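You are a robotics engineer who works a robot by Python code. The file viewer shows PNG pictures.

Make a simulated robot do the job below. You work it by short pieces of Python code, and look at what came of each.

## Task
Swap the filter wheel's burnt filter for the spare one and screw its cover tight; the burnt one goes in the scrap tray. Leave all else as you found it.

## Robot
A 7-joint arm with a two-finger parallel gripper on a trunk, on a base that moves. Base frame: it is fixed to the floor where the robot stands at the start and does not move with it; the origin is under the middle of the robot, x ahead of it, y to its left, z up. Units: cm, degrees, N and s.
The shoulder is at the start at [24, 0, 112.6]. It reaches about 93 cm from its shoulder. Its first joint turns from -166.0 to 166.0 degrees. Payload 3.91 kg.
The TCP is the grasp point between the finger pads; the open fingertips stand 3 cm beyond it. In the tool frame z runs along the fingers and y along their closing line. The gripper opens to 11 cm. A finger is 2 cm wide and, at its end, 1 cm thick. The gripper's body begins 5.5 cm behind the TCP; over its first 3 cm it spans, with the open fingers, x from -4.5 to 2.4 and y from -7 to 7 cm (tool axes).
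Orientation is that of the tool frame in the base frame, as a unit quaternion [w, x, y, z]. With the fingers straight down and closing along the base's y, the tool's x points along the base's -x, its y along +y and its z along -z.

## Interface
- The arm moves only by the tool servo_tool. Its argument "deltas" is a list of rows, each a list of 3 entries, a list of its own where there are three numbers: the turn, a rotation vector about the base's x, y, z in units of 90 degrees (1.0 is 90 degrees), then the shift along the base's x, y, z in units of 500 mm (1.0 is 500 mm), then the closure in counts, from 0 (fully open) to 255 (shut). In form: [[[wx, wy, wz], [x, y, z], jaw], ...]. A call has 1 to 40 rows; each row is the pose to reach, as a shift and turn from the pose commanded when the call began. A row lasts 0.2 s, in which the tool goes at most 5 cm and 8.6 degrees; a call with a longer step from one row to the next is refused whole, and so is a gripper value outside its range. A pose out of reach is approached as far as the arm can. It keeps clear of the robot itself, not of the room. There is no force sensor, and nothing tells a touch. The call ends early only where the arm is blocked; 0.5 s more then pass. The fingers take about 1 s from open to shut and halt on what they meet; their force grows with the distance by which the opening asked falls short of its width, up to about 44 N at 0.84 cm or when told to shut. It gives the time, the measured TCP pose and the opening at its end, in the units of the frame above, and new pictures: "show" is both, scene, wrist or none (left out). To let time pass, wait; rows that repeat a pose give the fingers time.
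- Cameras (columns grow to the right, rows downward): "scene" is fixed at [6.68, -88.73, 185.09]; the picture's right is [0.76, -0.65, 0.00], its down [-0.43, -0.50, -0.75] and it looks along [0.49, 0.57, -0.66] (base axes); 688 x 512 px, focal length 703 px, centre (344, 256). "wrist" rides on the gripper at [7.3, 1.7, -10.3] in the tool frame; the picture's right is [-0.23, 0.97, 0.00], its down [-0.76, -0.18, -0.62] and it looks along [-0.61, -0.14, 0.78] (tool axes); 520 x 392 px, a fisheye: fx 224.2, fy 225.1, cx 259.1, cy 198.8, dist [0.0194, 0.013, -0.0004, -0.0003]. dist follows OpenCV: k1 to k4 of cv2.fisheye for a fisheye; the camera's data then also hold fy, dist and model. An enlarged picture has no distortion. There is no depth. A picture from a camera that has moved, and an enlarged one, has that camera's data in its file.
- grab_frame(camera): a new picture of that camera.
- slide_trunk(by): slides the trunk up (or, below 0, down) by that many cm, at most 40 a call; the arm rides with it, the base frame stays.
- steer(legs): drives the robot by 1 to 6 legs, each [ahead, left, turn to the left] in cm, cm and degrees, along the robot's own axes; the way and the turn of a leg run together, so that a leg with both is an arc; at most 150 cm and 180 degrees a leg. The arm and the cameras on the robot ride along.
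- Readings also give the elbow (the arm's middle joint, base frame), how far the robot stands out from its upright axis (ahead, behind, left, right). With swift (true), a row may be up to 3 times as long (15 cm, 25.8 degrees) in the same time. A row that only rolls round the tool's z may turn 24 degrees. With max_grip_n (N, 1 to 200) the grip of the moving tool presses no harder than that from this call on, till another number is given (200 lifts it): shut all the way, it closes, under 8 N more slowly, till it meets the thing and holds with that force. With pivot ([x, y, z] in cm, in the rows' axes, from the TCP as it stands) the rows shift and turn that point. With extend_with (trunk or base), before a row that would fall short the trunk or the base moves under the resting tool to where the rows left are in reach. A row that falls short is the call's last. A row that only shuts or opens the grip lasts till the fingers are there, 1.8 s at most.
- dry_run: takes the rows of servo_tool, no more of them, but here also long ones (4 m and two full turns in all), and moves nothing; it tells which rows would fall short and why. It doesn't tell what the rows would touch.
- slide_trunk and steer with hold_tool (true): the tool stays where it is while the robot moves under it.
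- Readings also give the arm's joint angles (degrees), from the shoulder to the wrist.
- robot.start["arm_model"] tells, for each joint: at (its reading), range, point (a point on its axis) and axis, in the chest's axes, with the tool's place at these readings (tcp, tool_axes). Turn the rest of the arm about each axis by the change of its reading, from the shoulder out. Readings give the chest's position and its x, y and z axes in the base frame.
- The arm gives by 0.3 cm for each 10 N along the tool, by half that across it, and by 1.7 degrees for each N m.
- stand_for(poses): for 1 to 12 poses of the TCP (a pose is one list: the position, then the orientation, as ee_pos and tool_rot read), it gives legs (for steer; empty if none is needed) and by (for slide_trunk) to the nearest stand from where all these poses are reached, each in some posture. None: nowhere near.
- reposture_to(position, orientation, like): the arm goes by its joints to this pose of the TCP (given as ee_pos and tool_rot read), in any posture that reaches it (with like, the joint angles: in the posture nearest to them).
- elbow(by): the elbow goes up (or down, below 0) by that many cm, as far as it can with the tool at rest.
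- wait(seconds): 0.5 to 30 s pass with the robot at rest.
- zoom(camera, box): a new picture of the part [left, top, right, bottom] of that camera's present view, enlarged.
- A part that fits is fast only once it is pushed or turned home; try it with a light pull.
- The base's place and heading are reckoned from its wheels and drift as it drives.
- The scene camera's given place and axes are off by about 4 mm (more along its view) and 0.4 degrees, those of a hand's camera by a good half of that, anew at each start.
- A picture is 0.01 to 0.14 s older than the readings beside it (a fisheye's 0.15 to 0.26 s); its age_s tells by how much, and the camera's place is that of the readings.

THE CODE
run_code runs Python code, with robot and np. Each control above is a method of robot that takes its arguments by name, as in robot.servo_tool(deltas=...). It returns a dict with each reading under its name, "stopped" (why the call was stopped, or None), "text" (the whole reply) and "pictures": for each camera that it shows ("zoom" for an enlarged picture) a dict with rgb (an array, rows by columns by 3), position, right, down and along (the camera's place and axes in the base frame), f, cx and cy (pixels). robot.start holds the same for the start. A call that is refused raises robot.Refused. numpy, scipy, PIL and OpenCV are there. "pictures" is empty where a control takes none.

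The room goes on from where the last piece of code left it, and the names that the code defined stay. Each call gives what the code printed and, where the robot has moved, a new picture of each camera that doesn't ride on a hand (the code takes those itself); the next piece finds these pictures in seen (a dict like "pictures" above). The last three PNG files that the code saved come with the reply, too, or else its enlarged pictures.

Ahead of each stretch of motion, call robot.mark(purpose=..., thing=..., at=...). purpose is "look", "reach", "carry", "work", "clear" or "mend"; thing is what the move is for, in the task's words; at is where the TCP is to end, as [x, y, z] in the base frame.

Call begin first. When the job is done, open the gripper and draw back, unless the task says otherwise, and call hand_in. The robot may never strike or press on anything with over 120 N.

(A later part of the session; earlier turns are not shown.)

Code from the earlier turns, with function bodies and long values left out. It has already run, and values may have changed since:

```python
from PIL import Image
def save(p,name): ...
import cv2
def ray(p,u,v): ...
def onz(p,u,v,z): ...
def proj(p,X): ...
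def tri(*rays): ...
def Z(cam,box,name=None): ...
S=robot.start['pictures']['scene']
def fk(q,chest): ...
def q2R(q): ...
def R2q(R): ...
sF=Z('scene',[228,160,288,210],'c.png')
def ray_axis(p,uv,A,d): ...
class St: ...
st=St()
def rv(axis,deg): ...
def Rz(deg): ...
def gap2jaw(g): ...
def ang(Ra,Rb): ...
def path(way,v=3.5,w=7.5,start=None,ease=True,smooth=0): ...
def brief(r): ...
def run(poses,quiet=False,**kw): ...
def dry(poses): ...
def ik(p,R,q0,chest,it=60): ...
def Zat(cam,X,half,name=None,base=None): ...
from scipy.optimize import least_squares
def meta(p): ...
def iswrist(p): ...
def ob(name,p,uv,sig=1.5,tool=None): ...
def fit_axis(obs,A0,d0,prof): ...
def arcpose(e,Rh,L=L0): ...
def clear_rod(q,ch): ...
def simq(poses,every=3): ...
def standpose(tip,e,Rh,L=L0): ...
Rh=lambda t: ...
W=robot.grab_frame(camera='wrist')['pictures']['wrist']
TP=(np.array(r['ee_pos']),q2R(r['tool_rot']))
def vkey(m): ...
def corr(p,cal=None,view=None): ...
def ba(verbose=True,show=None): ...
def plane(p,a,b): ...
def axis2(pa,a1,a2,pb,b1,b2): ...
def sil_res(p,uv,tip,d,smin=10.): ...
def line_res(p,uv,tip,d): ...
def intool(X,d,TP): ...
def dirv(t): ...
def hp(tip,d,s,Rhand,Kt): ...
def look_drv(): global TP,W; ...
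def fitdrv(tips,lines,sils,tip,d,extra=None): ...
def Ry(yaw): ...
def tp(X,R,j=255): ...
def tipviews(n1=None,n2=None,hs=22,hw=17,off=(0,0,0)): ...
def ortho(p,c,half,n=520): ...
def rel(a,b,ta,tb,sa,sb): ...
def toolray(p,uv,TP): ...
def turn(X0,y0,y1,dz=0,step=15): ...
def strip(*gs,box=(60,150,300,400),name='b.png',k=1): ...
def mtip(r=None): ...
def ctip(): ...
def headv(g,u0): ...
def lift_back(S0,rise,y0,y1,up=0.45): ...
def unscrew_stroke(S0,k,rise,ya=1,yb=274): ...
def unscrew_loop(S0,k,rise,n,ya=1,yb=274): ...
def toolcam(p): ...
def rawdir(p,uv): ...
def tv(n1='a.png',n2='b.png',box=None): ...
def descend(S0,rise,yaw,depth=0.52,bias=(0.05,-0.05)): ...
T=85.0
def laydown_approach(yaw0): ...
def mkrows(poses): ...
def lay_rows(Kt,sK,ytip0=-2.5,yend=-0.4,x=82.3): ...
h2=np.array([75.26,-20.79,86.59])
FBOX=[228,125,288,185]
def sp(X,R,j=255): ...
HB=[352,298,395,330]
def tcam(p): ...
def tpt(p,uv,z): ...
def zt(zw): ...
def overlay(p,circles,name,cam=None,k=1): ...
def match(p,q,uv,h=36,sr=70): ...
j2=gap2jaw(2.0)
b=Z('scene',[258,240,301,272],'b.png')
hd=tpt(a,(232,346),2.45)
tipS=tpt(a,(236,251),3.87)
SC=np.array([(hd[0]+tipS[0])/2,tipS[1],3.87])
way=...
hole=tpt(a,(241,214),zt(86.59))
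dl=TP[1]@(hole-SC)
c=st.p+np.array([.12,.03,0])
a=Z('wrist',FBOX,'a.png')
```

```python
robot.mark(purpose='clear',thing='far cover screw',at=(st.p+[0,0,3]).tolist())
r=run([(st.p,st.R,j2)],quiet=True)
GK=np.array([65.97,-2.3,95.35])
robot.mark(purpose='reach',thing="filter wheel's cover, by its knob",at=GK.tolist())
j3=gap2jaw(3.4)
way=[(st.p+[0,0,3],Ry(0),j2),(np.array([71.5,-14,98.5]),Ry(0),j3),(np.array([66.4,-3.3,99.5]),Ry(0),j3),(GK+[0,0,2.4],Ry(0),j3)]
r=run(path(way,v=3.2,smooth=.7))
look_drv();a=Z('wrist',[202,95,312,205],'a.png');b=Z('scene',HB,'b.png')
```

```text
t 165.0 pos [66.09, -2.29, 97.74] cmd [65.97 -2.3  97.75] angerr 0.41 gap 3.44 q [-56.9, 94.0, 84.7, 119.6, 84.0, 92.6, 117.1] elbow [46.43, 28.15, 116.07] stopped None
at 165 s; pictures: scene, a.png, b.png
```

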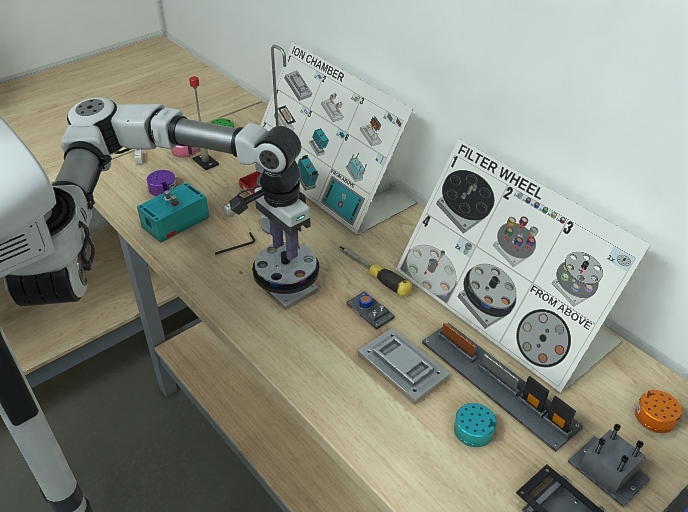

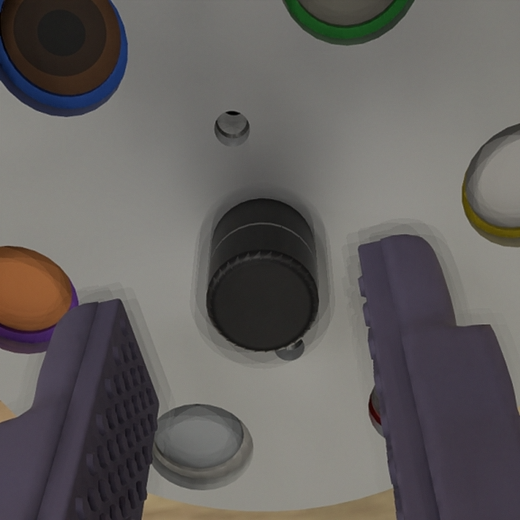

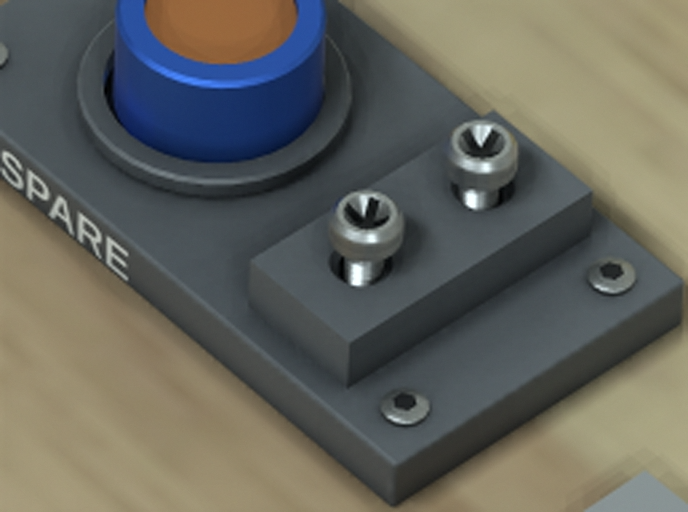

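```python
t=tpt(a,(263,303),zt(94.13));Xk=TP[0]+TP[1]@t;print(t,Xk)
GK=np.array([(Xk[0]+65.97)/2,Xk[1],95.35])
r=run(path([(GK,Ry(0),j3)],v=1.2)+[(GK,Ry(0),255)],max_grip_n=25)
look_drv();KB=[190,50,340,200];aK=Z('wrist',KB,'a.png');TPK=TP
robot.mark(purpose='carry',thing="filter wheel's cover, to a free spot on the bench",at=[60,-17.5,88.7])
r=run([(GK+[0,0,h],Ry(0),255) for h in (.2,.5,1.0,1.7,2.5,3.3,4.0)])
look_drv();a=Z('wrist',KB,'b.png');b=Z('scene',[240,230,335,305],'c.png')
```

```text
[0.03 0.18 3.61] [66.08 -2.11 94.13]
t 167.9 pos [66.04, -2.25, 95.43] cmd [66.02 -2.11 95.35] angerr 0.40 gap 1.73 q [-57.2, 92.5, 87.3, 120.0, 86.6, 90.8, 117.4] elbow [46.49, 28.32, 115.37] stopped None
t 169.7 pos [66.04, -2.02, 99.39] cmd [66.02 -2.11 99.35] angerr 0.34 gap 1.73 q [-57.2, 95.3, 82.8, 119.3, 82.0, 93.5, 117.5] elbow [46.41, 28.04, 117.11] stopped None
at 170 s; pictures: scene, a.png, b.png, c.png
```

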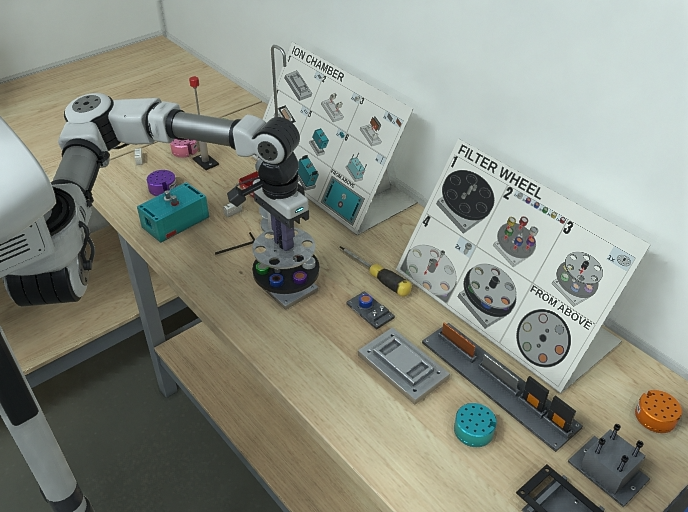

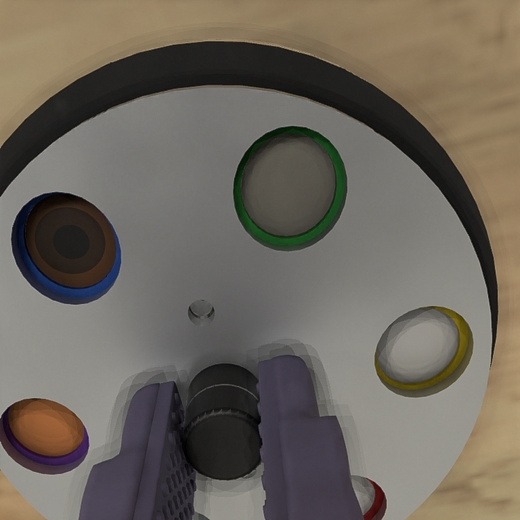

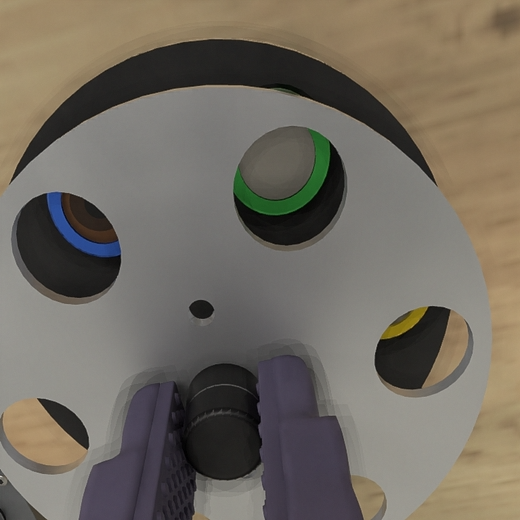

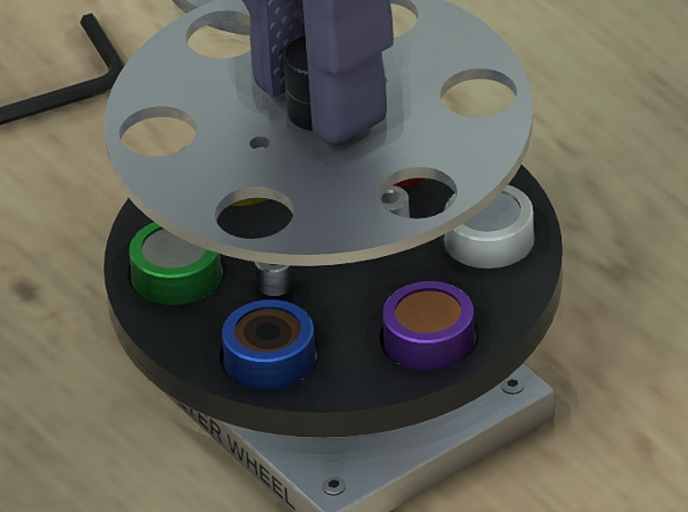

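```python
CP=np.array([60,-17.5,88.68])
way=[(np.array([62,-12.5,99.0]),Ry(0),255),(np.array([60,-17.5,96.5]),Ry(0),255),(CP+[0,0,1.2],Ry(0),255)]
P=path(way,v=3,smooth=.7)+[(CP+[0,0,h],Ry(0),255) for h in (.7,.3,0)]
r=run(P)
look_drv();a=Z('wrist',KB,'a.png');b=Zat('scene',[60,-17.5,86],55,'b.png',S);gW=Z('scene',[248,238,324,296],'c.png')
```

```text
t 172.5 pos [60.09, -17.5, 88.72] cmd [ 60.   -17.5   88.68] angerr 0.32 gap 1.73 q [-35.8, 90.5, 96.6, 123.7, 93.5, 84.2, 92.1] elbow [55.41, 18.03, 113.04] stopped None
at 173 s; pictures: scene, a.png, b.png, c.png
```

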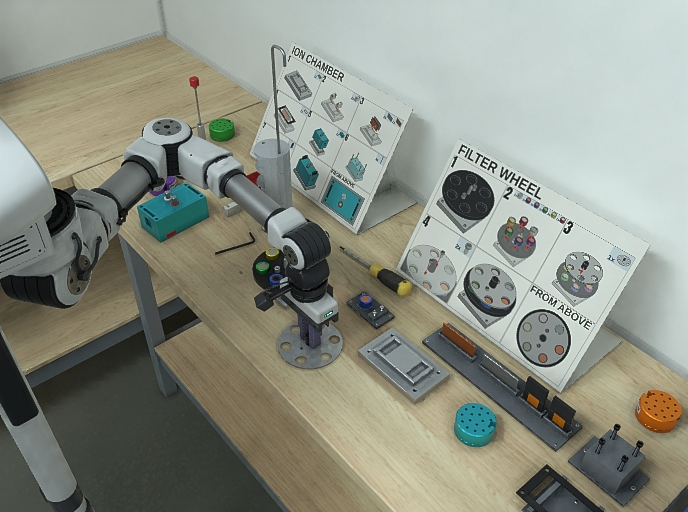

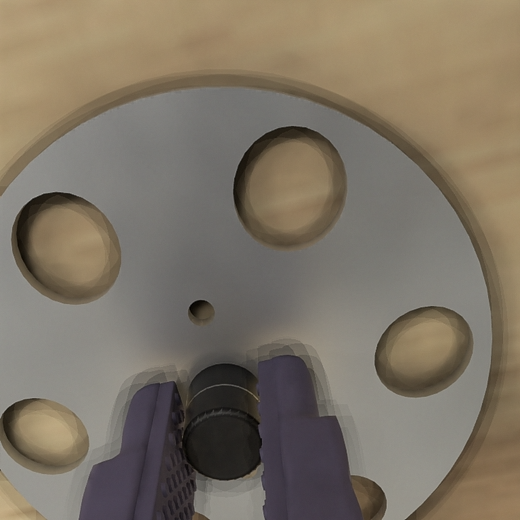

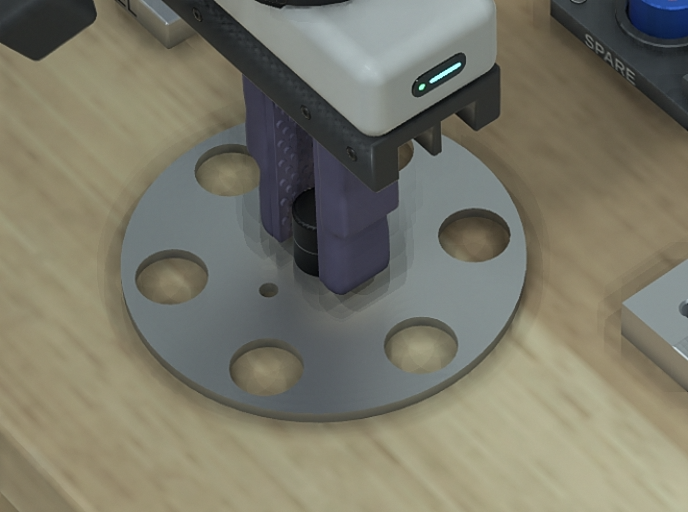

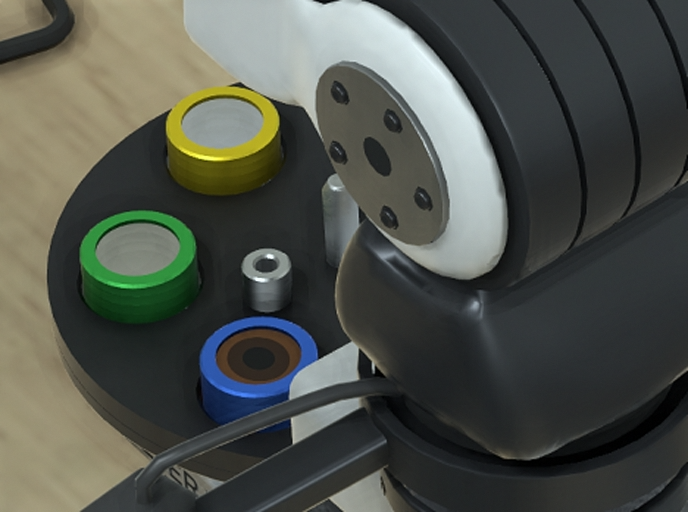

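```python
robot.mark(purpose='clear',thing="filter wheel's cover",at=(st.p+[0,0,4]).tolist())
r=run([(st.p,st.R,j3)],quiet=True)
GF=np.array([61.93,-4.6,93.75])
robot.mark(purpose='reach',thing='burnt filter',at=GF.tolist())
j4=gap2jaw(3.5)
way=[(st.p+[0,0,4],Ry(0),j3),(np.array([60.8,-13,97.5]),Ry(4),j4),(np.array([61.8,-5.6,98.3]),Ry(10),j4),(GF+[0,0,2.8],Ry(10),j4)]
r=run(path(way,v=3.2,smooth=.7))
look_drv();a=Z('wrist',[202,85,332,215],'a.png');b=Z('scene',[248,238,324,296],'b.png');bC=Zat('scene',[60,-17.5,86],45,'c.png',S)
```

```text
t 175.5 pos [61.99, -4.54, 96.41] cmd [61.93 -4.6  96.55] angerr 0.17 gap 3.47 q [-57.0, 95.4, 86.3, 127.0, 83.4, 89.7, 99.9] elbow [46.55, 27.82, 116.81] stopped None
at 176 s; pictures: scene, a.png, b.png, c.png
```

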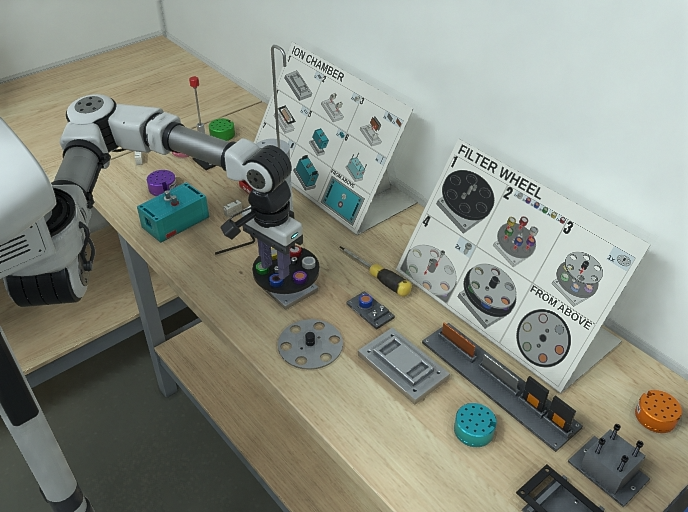

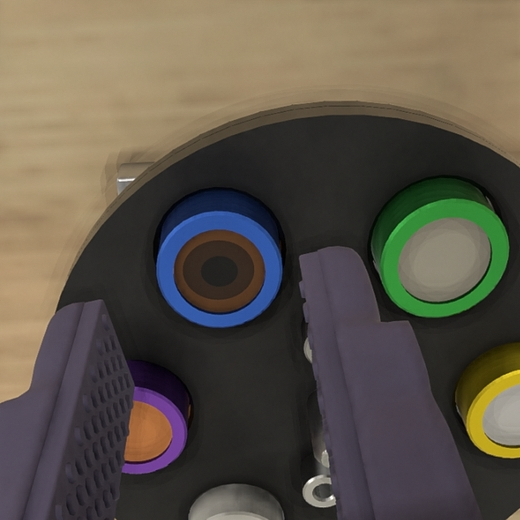

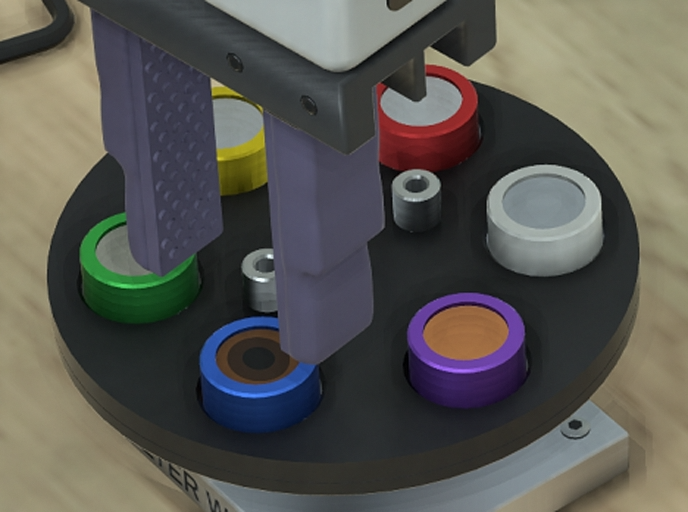

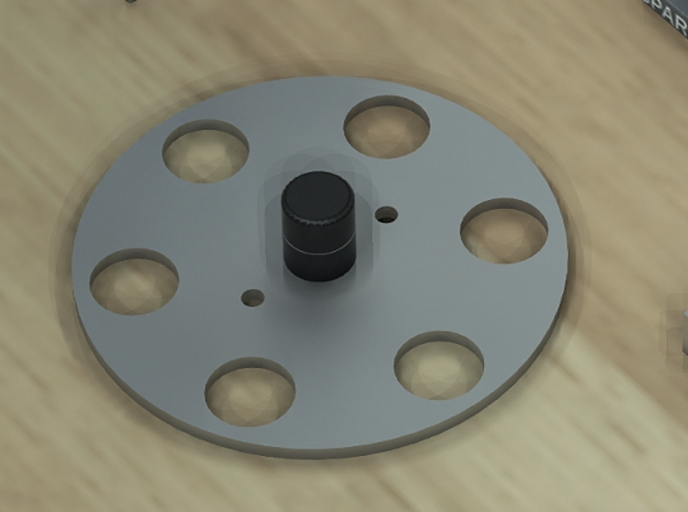

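```python
Xb,e=tri(ray(corr(a),219,269),ray(corr(b),259,357));print('burnt top',Xb,e)
Xg,e=tri(ray(corr(a),445,258),ray(corr(b),138,250));print('green top',Xg,e)
Xp,e=tri(ray(corr(a),322,491),ray(corr(b),416,184));print('post2',Xp,e)
print('post1',onz(corr(gW),266,263,Xp[2]))
t=tpt(a,(219,269),zt(Xb[2]));print(t,TP[0]+TP[1]@t)
print('disc level',[onz(corr(b),261,431,z) for z in (90.2,90.4,90.6)], [np.linalg.norm((onz(corr(b),261,431,z)-Xb)[:2]) for z in (90.2,90.4,90.6)])
cS=corr(sF);print('tray',onz(cS,152,272,T),onz(cS,352,432,T),onz(cS,146,200,T+2),onz(cS,330,114,T+2))
cS=corr(S);print('rack',onz(cS,279,224,T),'rod',onz(cS,279,153,T+20),'red',onz(cS,206,163,T+.5),'ion',onz(cS,358,232,T),onz(cS,250,155,T),'teal',onz(cS,209,215,T),onz(cS,163,243,T),[onz(cS,168,187,z) for z in (92,93,94)])
TR=np.array([82.3,29.8,89.4])
way=[(GF+[0,0,4],Ry(10),255),(np.array([61.5,4,100.5]),Ry(12),255),(np.array([62.5,23,101]),Ry(20),255),(np.array([68.5,30.5,100]),Ry(25),255),(np.array([80,30.3,96]),Ry(25),255),(TR+[0,0,3.5],Ry(25),255)]
P=path(way,v=4,smooth=1);simq(P);dry(P)
```

```text
burnt top [61.93 -4.5  91.26] [0.08227509983456946, 0.08227509983456702]
green top [62.    0.17 91.19] [0.07155758697122853, 0.07155758697119864]
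post2 [68.05 -2.27 91.38] [0.050841868187924674, 0.05084186818796142]
post1 [63.91 -2.19 91.38]
[0.01 0.13 5.15] [61.97 -4.41 91.26]
disc level [array([61.27, -5.48, 90.2 ]), array([61.16, -5.65, 90.4 ]), array([61.04, -5.83, 90.6 ])] [np.float64(1.1789299551450443), np.float64(1.3893400569990828), np.float64(1.5997560898101062)]
tray [78.22 33.33 85.  ] [78.2  25.12 85.  ] [78.32 33.39 87.  ] [83.69 33.53 87.  ]
rack [76.94 15.41 85.  ] rod [ 76.89  13.49 105.  ] red [77.17 46.57 85.5 ] ion [88.79  1.69 85.  ] [88.17 43.13 85.  ] teal [66.57 28.47 85.  ] [53.45 26.43 85.  ] [array([60.84, 34.94, 92.  ]), array([60.26, 33.61, 93.  ]), array([59.67, 32.28, 94.  ])]
0 [61.91 -4.16 97.58] [-58.  96.  85. 127.  82.  90. 100.] elb [ 46.02  28.33 117.36] rod 20.2  0.00
3 [ 61.63   5.78 100.43] [-72.  96.  81. 126.  79.  94. 113.] elb [ 38.    32.99 117.86] rod 17.1  0.00
6 [ 62.2   17.36 100.85] [-84.  95.  80. 119.  81.  96. 127.] elb [ 31.07  35.25 117.01] rod 15.4  0.00
9 [ 66.22  27.61 100.37] [-84.  94.  82. 101.  84.  96. 139.] elb [ 31.15  35.29 116.46] rod 18.0  0.00
12 [75.99 30.37 97.39] [-69.  93.  86.  78.  88.  94. 146.] elb [ 39.98  32.34 115.22] rod 17.2  0.00
15 [82.3 29.8 92.9] [-58.  90.  89.  61.  91.  91. 151.] elb [ 46.16  28.51 113.09] rod 16.9  0.00
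every row is in reach
at 176 s; pictures: scene
```

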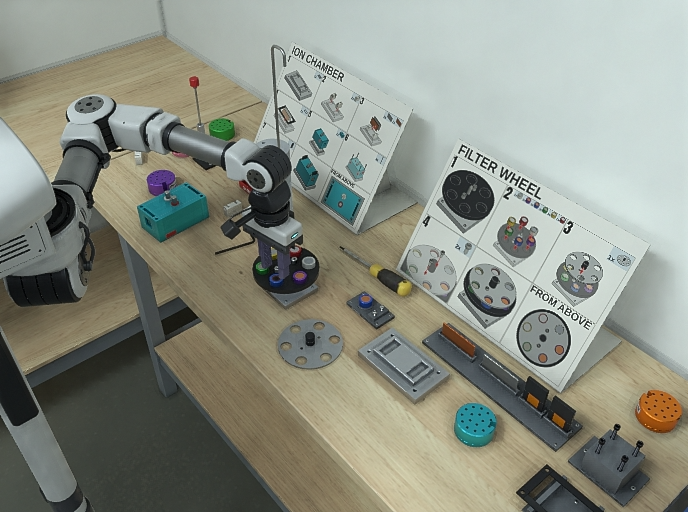

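```python
GF=np.array([61.9,-4.47,93.7])
r=run(path([(GF,Ry(10),j4)],v=1.2)+[(GF,Ry(10),255)],max_grip_n=15)
look_drv();FB2=[202,95,322,215];aF=Z('wrist',FB2,'a.png');TPF=TP
robot.mark(purpose='carry',thing='burnt filter, to the scrap tray',at=TR.tolist())
r=run([(GF+[0,0,h],Ry(10),255) for h in (.2,.6,1.2,2.1,3.1,4.0)])
look_drv();a=Z('wrist',FB2,'b.png');b=Z('scene',[248,238,324,296],'c.png')
```

```text
t 178.1 pos [61.91, -4.51, 93.64] cmd [61.9  -4.47 93.7 ] angerr 0.17 gap 2.51 q [-57.0, 92.5, 90.0, 127.5, 88.0, 88.4, 99.6] elbow [46.57, 28.27, 114.93] stopped None
t 179.8 pos [61.89, -4.44, 97.68] cmd [61.9  -4.47 97.7 ] angerr 0.17 gap 2.51 q [-57.2, 95.3, 84.7, 126.9, 82.5, 91.0, 100.0] elbow [46.62, 28.17, 116.99] stopped None
at 180 s; pictures: scene, a.png, b.png, c.png
```

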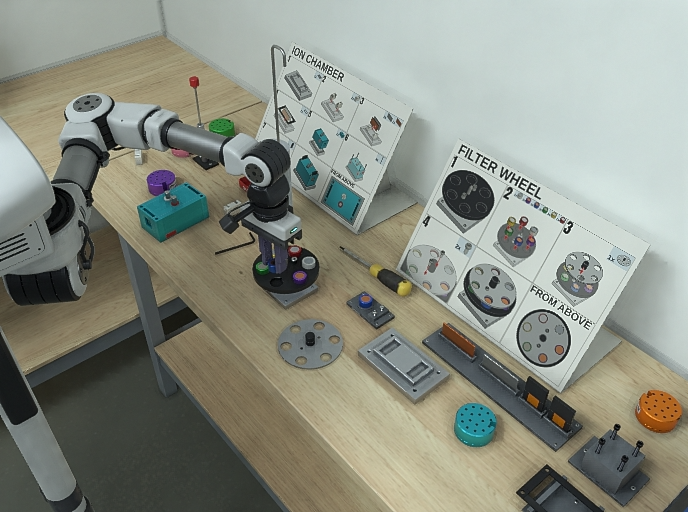

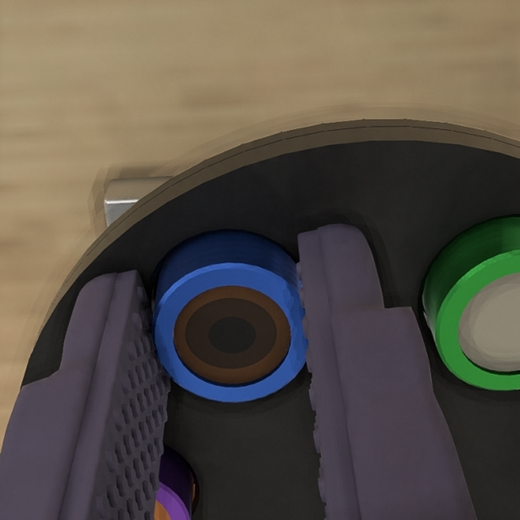

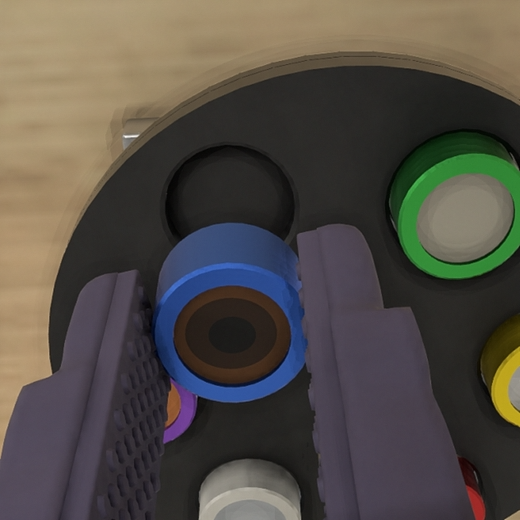

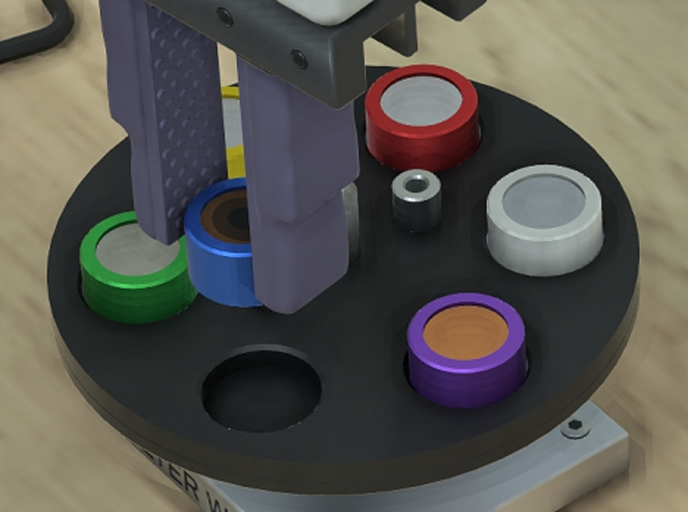

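```python
aPocket=a;TPpocket=TP
print('filter top in tool',tpt(a,(231,334),2.2))
TR=np.array([82.0,29.4,89.2])
way=[(np.array([61.5,4,100.5]),Ry(12),255),(np.array([62.5,23,101]),Ry(20),255),(np.array([68.5,30.5,100]),Ry(25),255),(np.array([79.5,30.2,96.5]),Ry(25),255),(TR+[0,0,4.5],Ry(25),255)]
r=run(path(way,v=4,smooth=1))
look_drv();save(W,'a.png');a=Z('wrist',[170,50,350,230],'b.png')
```

```text
filter top in tool [-0.16 -0.02  2.2 ]
t 183.3 pos [82.2, 29.43, 93.7] cmd [82.  29.4 93.7] angerr 0.32 gap 2.51 q [-58.2, 90.3, 89.2, 62.7, 90.1, 91.0, 150.3] elbow [46.04, 28.49, 113.53] stopped None
at 183 s; pictures: scene, a.png, b.png
```

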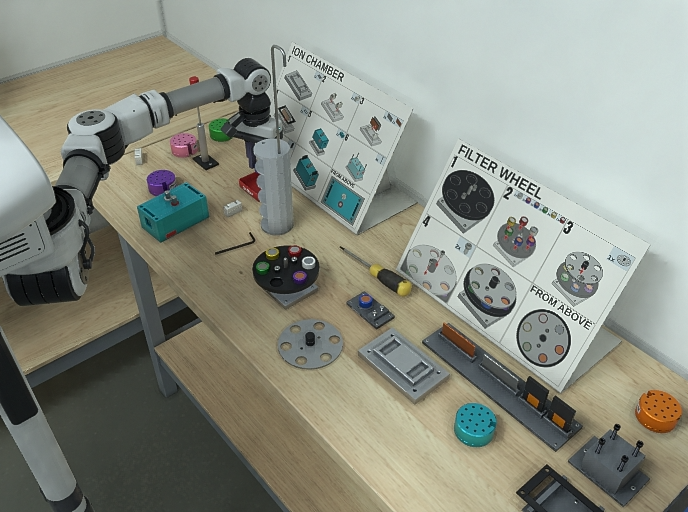

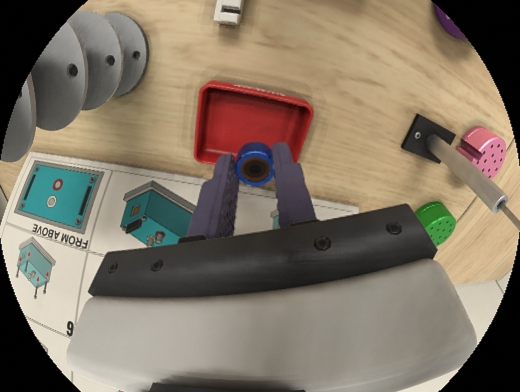

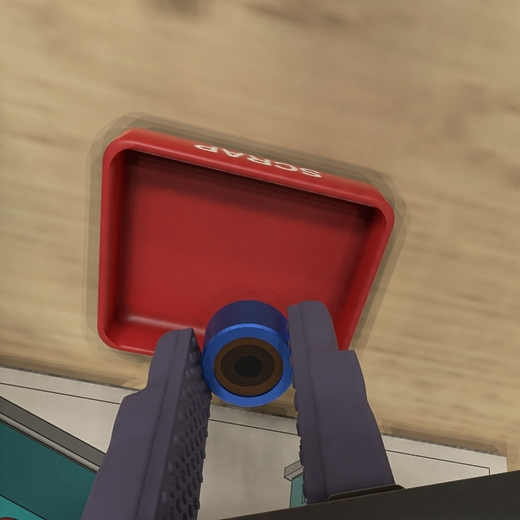

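```python
cs=[onz(corr(a),u,v,87.0) for u,v in [(106,146),(392,206),(99,345)]];print(cs)
ctr=(cs[1]+cs[2])/2;print(ctr)
TR=np.array([ctr[0]-.1,ctr[1],89.15])
r=run(path([(TR,Ry(25),255)],v=1.4))
look_drv();a=Z('wrist',[170,50,350,230],'b.png')
```

```text
[array([78.59, 24.51, 87.  ]), array([78.46, 33.13, 87.  ]), array([85.15, 24.46, 87.  ])]
[81.8  28.79 87.  ]
t 184.8 pos [81.57, 28.71, 89.26] cmd [81.7  28.79 89.15] angerr 0.34 gap 2.51 q [-59.0, 86.8, 90.4, 65.0, 92.9, 88.3, 148.7] elbow [45.48, 29.01, 111.23] stopped None
at 185 s; pictures: scene, b.png
```

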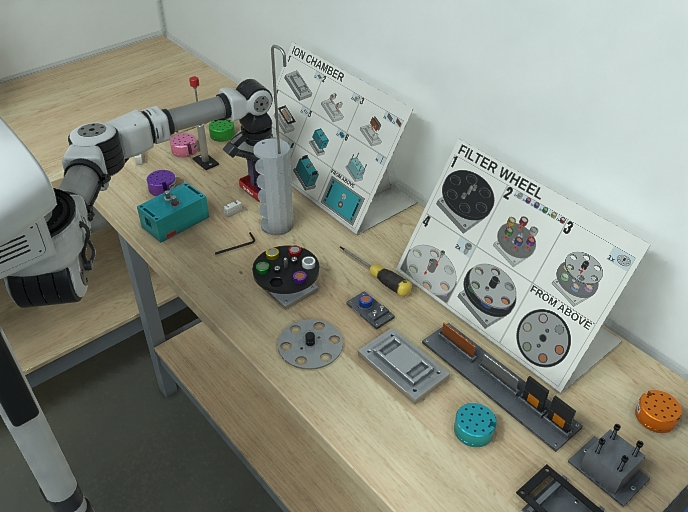

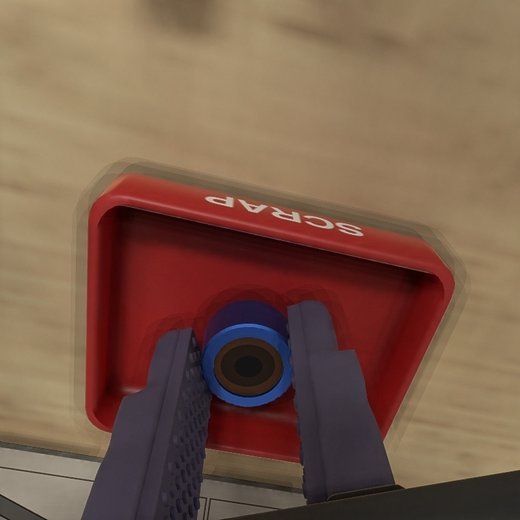

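```python
robot.mark(purpose='clear',thing='burnt filter',at=(st.p+[0,0,5]).tolist())
j5=gap2jaw(3.4)
r=run([(st.p+[0,0,-.1],st.R,255),(st.p+[0,0,-.1],st.R,j5)]+[(st.p+[0,0,h],st.R,j5) for h in (.6,2,3.8,5.5)])
look_drv();a=Z('wrist',[170,50,350,230],'c.png')
GS=np.array([74.4,-16.95,89.65])
robot.mark(purpose='reach',thing='spare filter',at=GS.tolist())
way=[(np.array([79,30.2,97.5]),Ry(25),j5),(np.array([68.5,30.5,100]),Ry(25),j5),(np.array([62.5,23,101]),Ry(20),j5),(np.array([63,3,101]),Ry(14),j5),(np.array([73,-15,97]),Ry(10),j5),(GS+[0,0,2.6],Ry(10),j5)]
r=run(path(way,v=4.2,smooth=1))
look_drv();a=Z('wrist',FB2,'a.png');b=Z('scene',[342,283,402,333],'b.png')
```

```text
t 186.8 pos [81.76, 28.83, 94.69] cmd [81.7  28.79 94.65] angerr 0.41 gap 3.4 q [-59.0, 90.9, 88.1, 64.9, 90.1, 92.1, 148.8] elbow [45.66, 28.94, 113.55] stopped None
t 191.1 pos [74.39, -16.85, 92.17] cmd [ 74.4  -16.95  92.25] angerr 0.40 gap 3.4 q [-29.7, 93.4, 93.1, 96.5, 86.8, 86.5, 103.0] elbow [56.98, 14.78, 114.47] stopped None
at 191 s; pictures: scene, c.png, a.png, b.png
```

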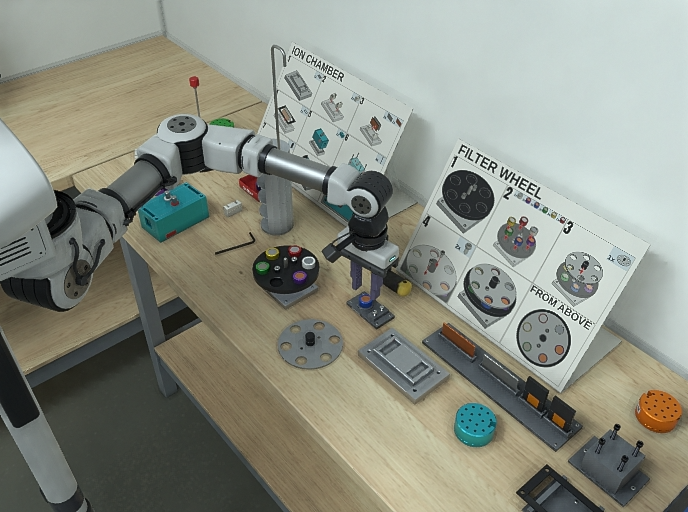

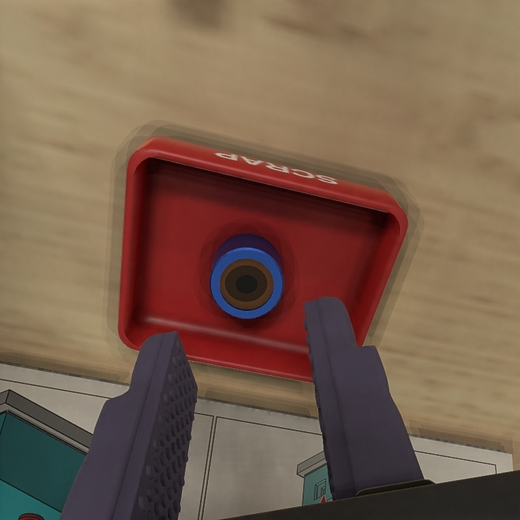

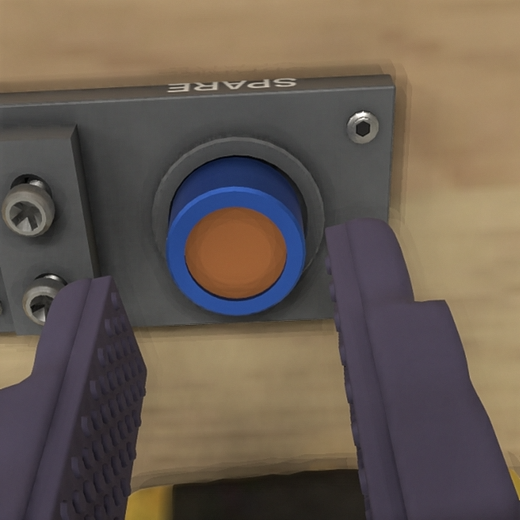

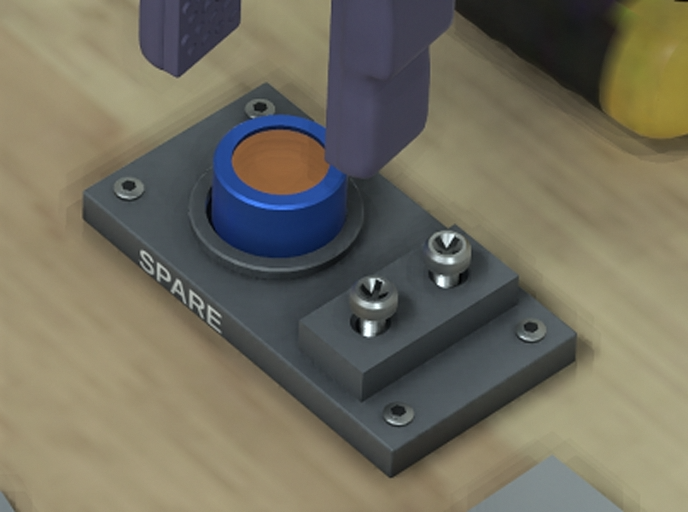

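```python
t=tpt(a,(236,252),zt(87.38));Xs=TP[0]+TP[1]@t;print(t,Xs)
GS=np.array([Xs[0]-.08,(Xs[1]-16.95)/2,89.65])
r=run(path([(GS,Ry(10),gap2jaw(3.3))],v=1.2)+[(GS,Ry(10),255)],max_grip_n=15)
robot.mark(purpose='carry',thing='spare filter, into the empty pocket',at=GF.tolist())
r=run([(GS+[0,0,h],Ry(10),255) for h in (.2,.6,1.3,2.5)])
look_drv();a=Z('wrist',FB2,'a.png')
```

```text
[0.   0.08 4.79] [ 74.35 -16.77  87.38]
t 193.8 pos [74.27, -16.82, 89.71] cmd [ 74.27 -16.86  89.65] angerr 0.27 gap 2.48 q [-29.8, 91.7, 95.1, 96.9, 88.8, 84.6, 103.3] elbow [57.06, 14.9, 113.71] stopped None
t 195.0 pos [74.24, -17.07, 92.28] cmd [ 74.27 -16.86  92.15] angerr 0.27 gap 2.48 q [-29.7, 93.5, 93.2, 96.9, 86.8, 86.3, 103.2] elbow [57.29, 14.89, 114.73] stopped None
at 195 s; pictures: scene, a.png
```

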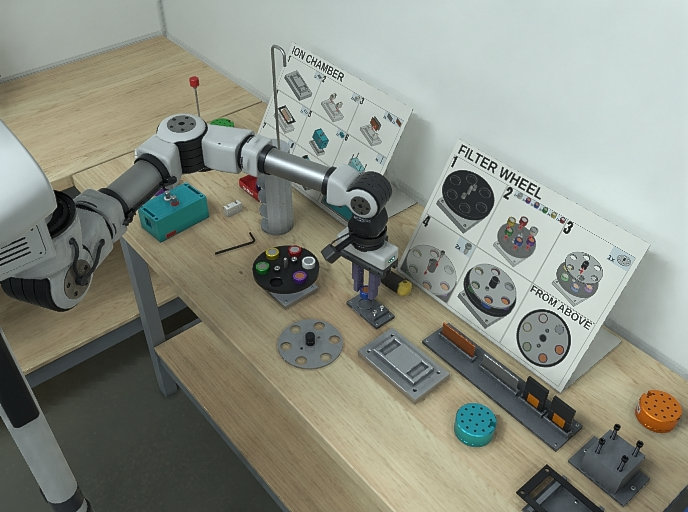

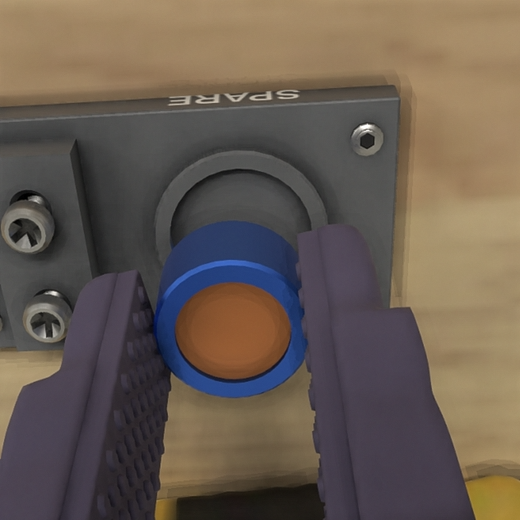

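```python
aSp=a
print('spare top in tool',tpt(a,(232,330),2.3))
way=[(np.array([73,-15.5,97]),Ry(10),255),(np.array([68,-10.5,99]),Ry(10),255),(np.array([62.2,-4.9,98.6]),Ry(10),255),(np.array([61.92,-4.48,96.5]),Ry(10),255),(np.array([61.92,-4.48,94.8]),Ry(10),255)]
r=run(path(way,v=2.8,smooth=.7))
look_drv();a=Z('wrist',FB2,'a.png');b=Z('scene',[255,258,300,292],'b.png')
```

```text
spare top in tool [-0.15 -0.    2.3 ]
t 197.6 pos [61.81, -4.41, 94.87] cmd [61.92 -4.48 94.8 ] angerr 0.27 gap 2.48 q [-57.3, 95.8, 88.5, 127.4, 84.3, 87.5, 100.1] elbow [46.52, 28.14, 116.47] stopped None
at 198 s; pictures: scene, a.png, b.png
```

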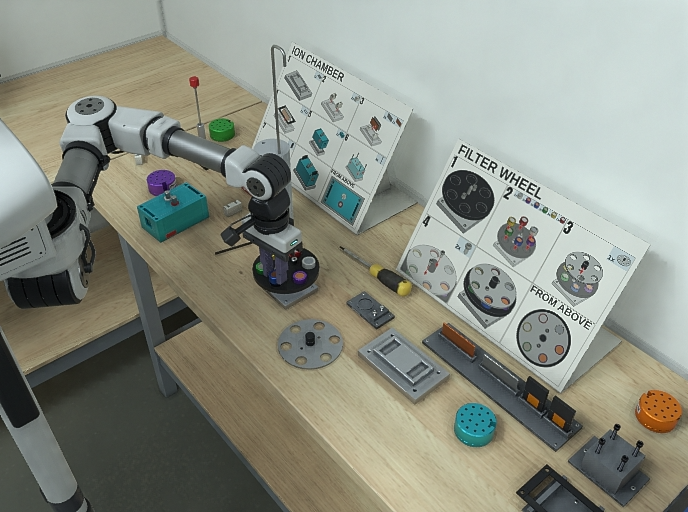

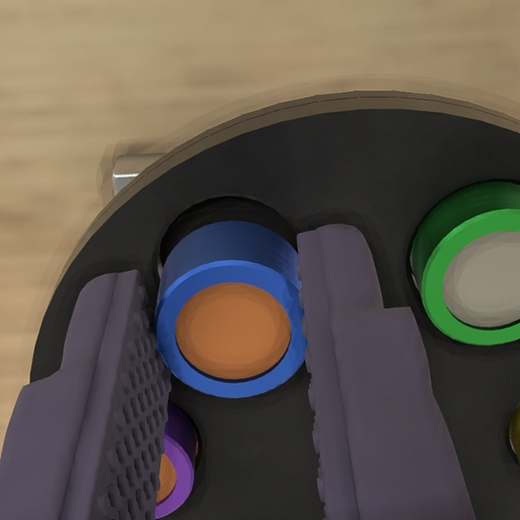

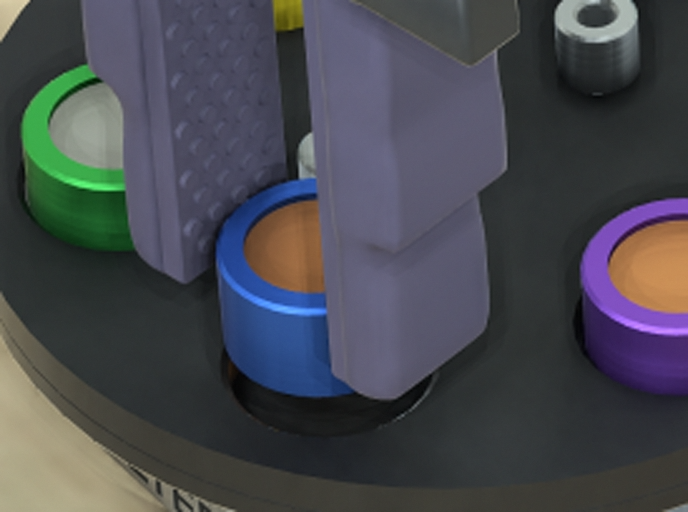

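```python
def circfit(cam,uvs,z,rad=None):
    X=np.array([onz(cam,u,v,z)[:2] for u,v in uvs])
    f=(lambda x:np.linalg.norm(X-x[:2],axis=1)-(rad or x[2]))
    s=least_squares(f,np.r_[X.mean(0),1.3][:2 if rad else 3]);return s.x,float(np.abs(s.fun).max())
def up2(p,box,name,k=3,gamma=1):
    im=p['rgb'][box[1]:box[3],box[0]:box[2]];im=(255*(im/255.)**gamma).astype(np.uint8)
    Image.fromarray(cv2.resize(im,None,fx=k,fy=k,interpolation=cv2.INTER_CUBIC)).save(name)
up2(a,(140,180,320,340),'a.png',4,.55)
up2(aPocket,(140,125,320,285),'b.png',4,.55)
```

```text
at 198 s; pictures: a.png, b.png
```

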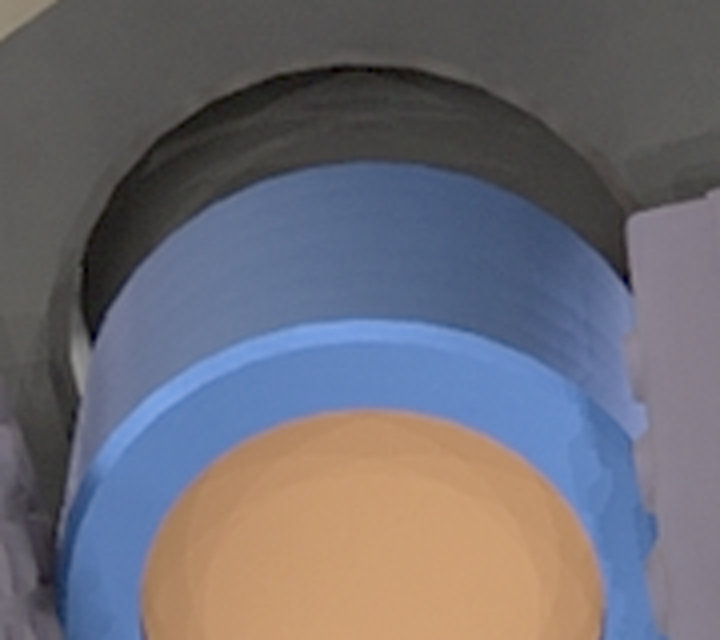

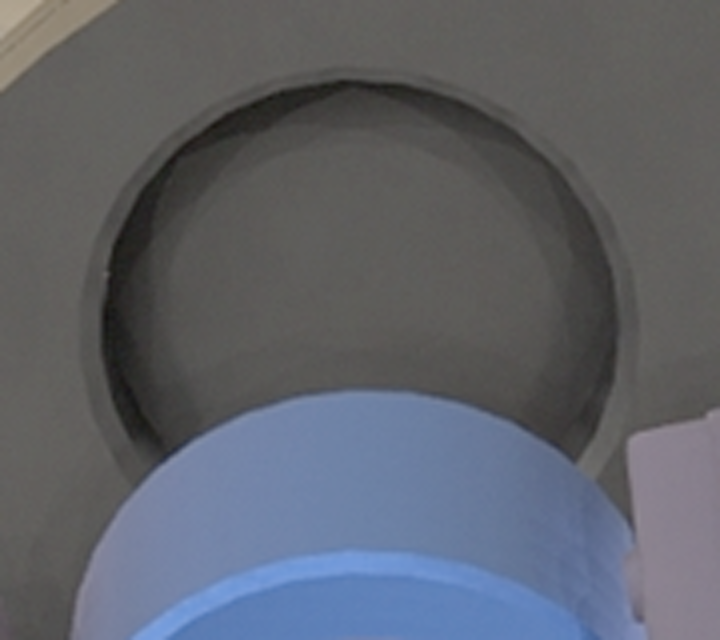

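```python
cv=lambda L,x0,y0,k=4:[(x0+(u+.5)/k-.5,y0+(v+.5)/k-.5) for u,v in L]
pk=circfit(tcam(a),cv([(82,290),(100,215),(160,138),(250,85),(360,66),(460,82),(550,135),(620,220)],140,180),zt(90.2));print('pocket',pk)
fb=circfit(tcam(a),cv([(105,315),(160,240),(250,183),(365,162),(470,178),(560,225),(625,285)],140,180),3.9,1.27);print('filter bottom',fb)
pk0=circfit(tcam(aPocket),cv([(103,310),(120,225),(190,135),(270,92),(355,80),(460,100),(550,160),(610,255),(618,340),(598,425),(125,420)],140,125),TPpocket[0][2]-90.2);print('pocket before',pk0,TPpocket[0]+TPpocket[1]@np.r_[pk0[0][:2],TPpocket[0][2]-90.2])
dl=TP[1]@np.r_[pk[0][:2]-fb[0][:2],0];print(dl, TP[0]+TP[1]@np.r_[pk[0][:2],zt(90.2)])
```

```text
pocket (array([-0.15, -0.07,  1.3 ]), 0.010507970638615971)
filter bottom (array([-0.22, -0.02]), 0.027984360730964664)
pocket before (array([-0.27, -0.14,  1.35]), 0.01240457784565785) [62.2  -4.53 90.2 ]
[-0.07 -0.06  0.  ] [61.96 -4.45 90.2 ]
at 198 s; pictures: none, as the robot has not moved
```

```python
c=st.p+np.array([-0.02,-0.05,0])
r=run([(c+[0,0,-h],Ry(10),255) for h in (.25,.5,.72,.9,1.08)])
look_drv();a=Z('wrist',FB2,'a.png');b=Z('scene',[255,258,300,292],'b.png')
```

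```text
t 198.9 pos [61.89, -4.42, 93.83] cmd [61.9  -4.53 93.72] angerr 0.35 gap 2.48 q [-57.2, 95.1, 89.9, 127.4, 85.7, 86.7, 100.1] elbow [46.38, 28.2, 116.18] stopped None
at 199 s; pictures: scene, a.png, b.png
```

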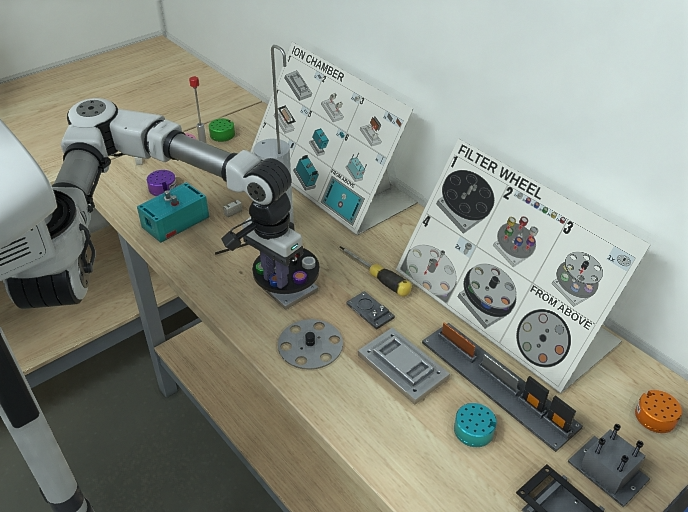

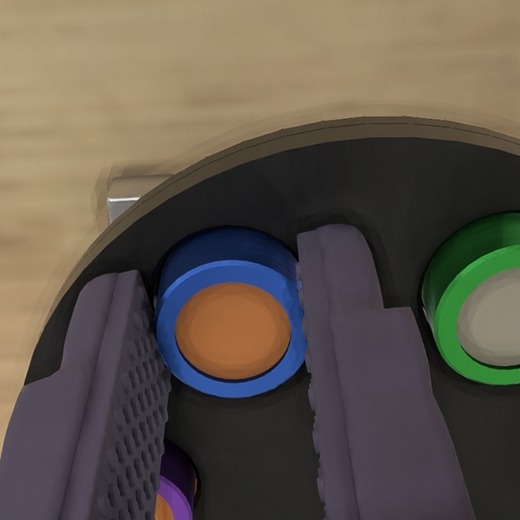

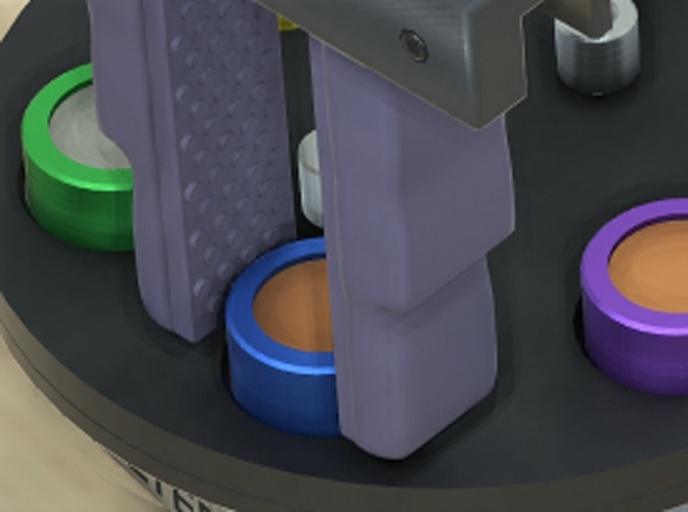

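```python
c=st.p+[0,0,-.12]
r=run([(c,st.R,255),(c,st.R,255)],quiet=True)
robot.mark(purpose='clear',thing='spare filter',at=(c+[0,0,4]).tolist())
r=run([(c,st.R,j4)],quiet=True)
GC=np.array([60.1,-17.45,88.68])
robot.mark(purpose='reach',thing="filter wheel's cover, by its knob",at=GC.tolist())
way=[(c+[0,0,3.3],Ry(10),j4),(np.array([60.8,-12,97]),Ry(4),j3),(np.array([60.1,-17.2,94]),Ry(0),j3),(GC+[0,0,2.5],Ry(0),j3)]
r=run(path(way,v=2.8,smooth=.7))
look_drv();a=Z('wrist',[202,95,312,205],'a.png');b=Z('scene',[248,238,324,296],'b.png')
```

```text
t 202.8 pos [60.17, -17.41, 91.18] cmd [ 60.1  -17.45  91.18] angerr 0.26 gap 3.46 q [-35.7, 93.5, 94.0, 123.6, 89.2, 84.9, 92.1] elbow [55.48, 18.06, 114.96] stopped None
at 203 s; pictures: scene, a.png, b.png
```

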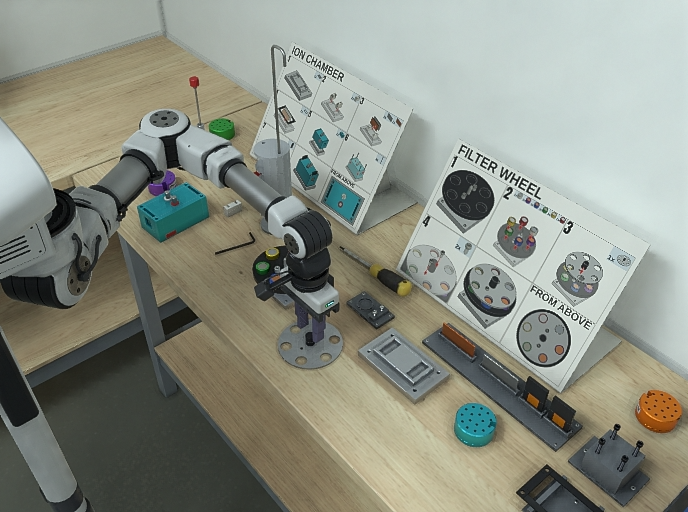

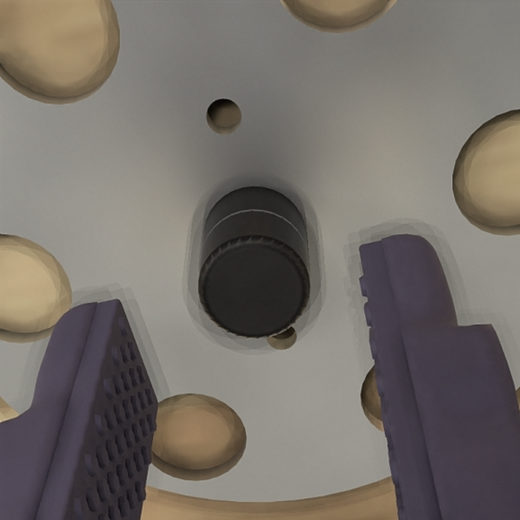

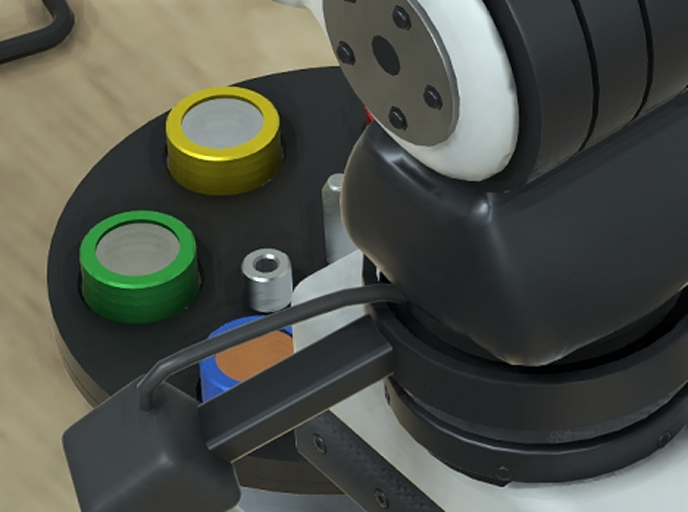

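```python
t=tpt(a,(254,290),zt(87.43));Xk=TP[0]+TP[1]@t;print(t,Xk)
GC=np.array([Xk[0],Xk[1],88.7])
r=run(path([(GC,Ry(0),j3)],v=1.2)+[(GC,Ry(0),255)],max_grip_n=25)
robot.mark(purpose='carry',thing="filter wheel's cover, onto its pin",at=[66.04,-2.2,95.4])
way=[(GC+[0,0,1],Ry(0),255),(np.array([60.1,-17.3,96.5]),Ry(0),255),(np.array([62,-12.5,99.3]),Ry(0),255),(np.array([65.9,-2.6,99.4]),Ry(0),255),(np.array([66.04,-2.2,97.8]),Ry(0),255)]
r=run(path(way,v=2.8,smooth=.6))
look_drv();a=Z('wrist',KB,'a.png');b=Z('scene',[248,232,324,290],'b.png')
```

```text
[0.21 0.07 3.75] [ 59.95 -17.32  87.43]
t 205.6 pos [59.91, -17.24, 88.65] cmd [ 59.95 -17.32  88.7 ] angerr 0.26 gap 1.74 q [-35.7, 91.9, 97.3, 123.8, 92.4, 83.1, 91.8] elbow [55.24, 17.95, 113.64] stopped None
t 208.5 pos [66.02, -2.06, 97.8] cmd [66.04 -2.2  97.8 ] angerr 0.26 gap 1.74 q [-57.0, 96.0, 84.7, 119.2, 82.2, 91.9, 117.3] elbow [46.35, 28.08, 116.72] stopped None
at 208 s; pictures: scene, a.png, b.png
```

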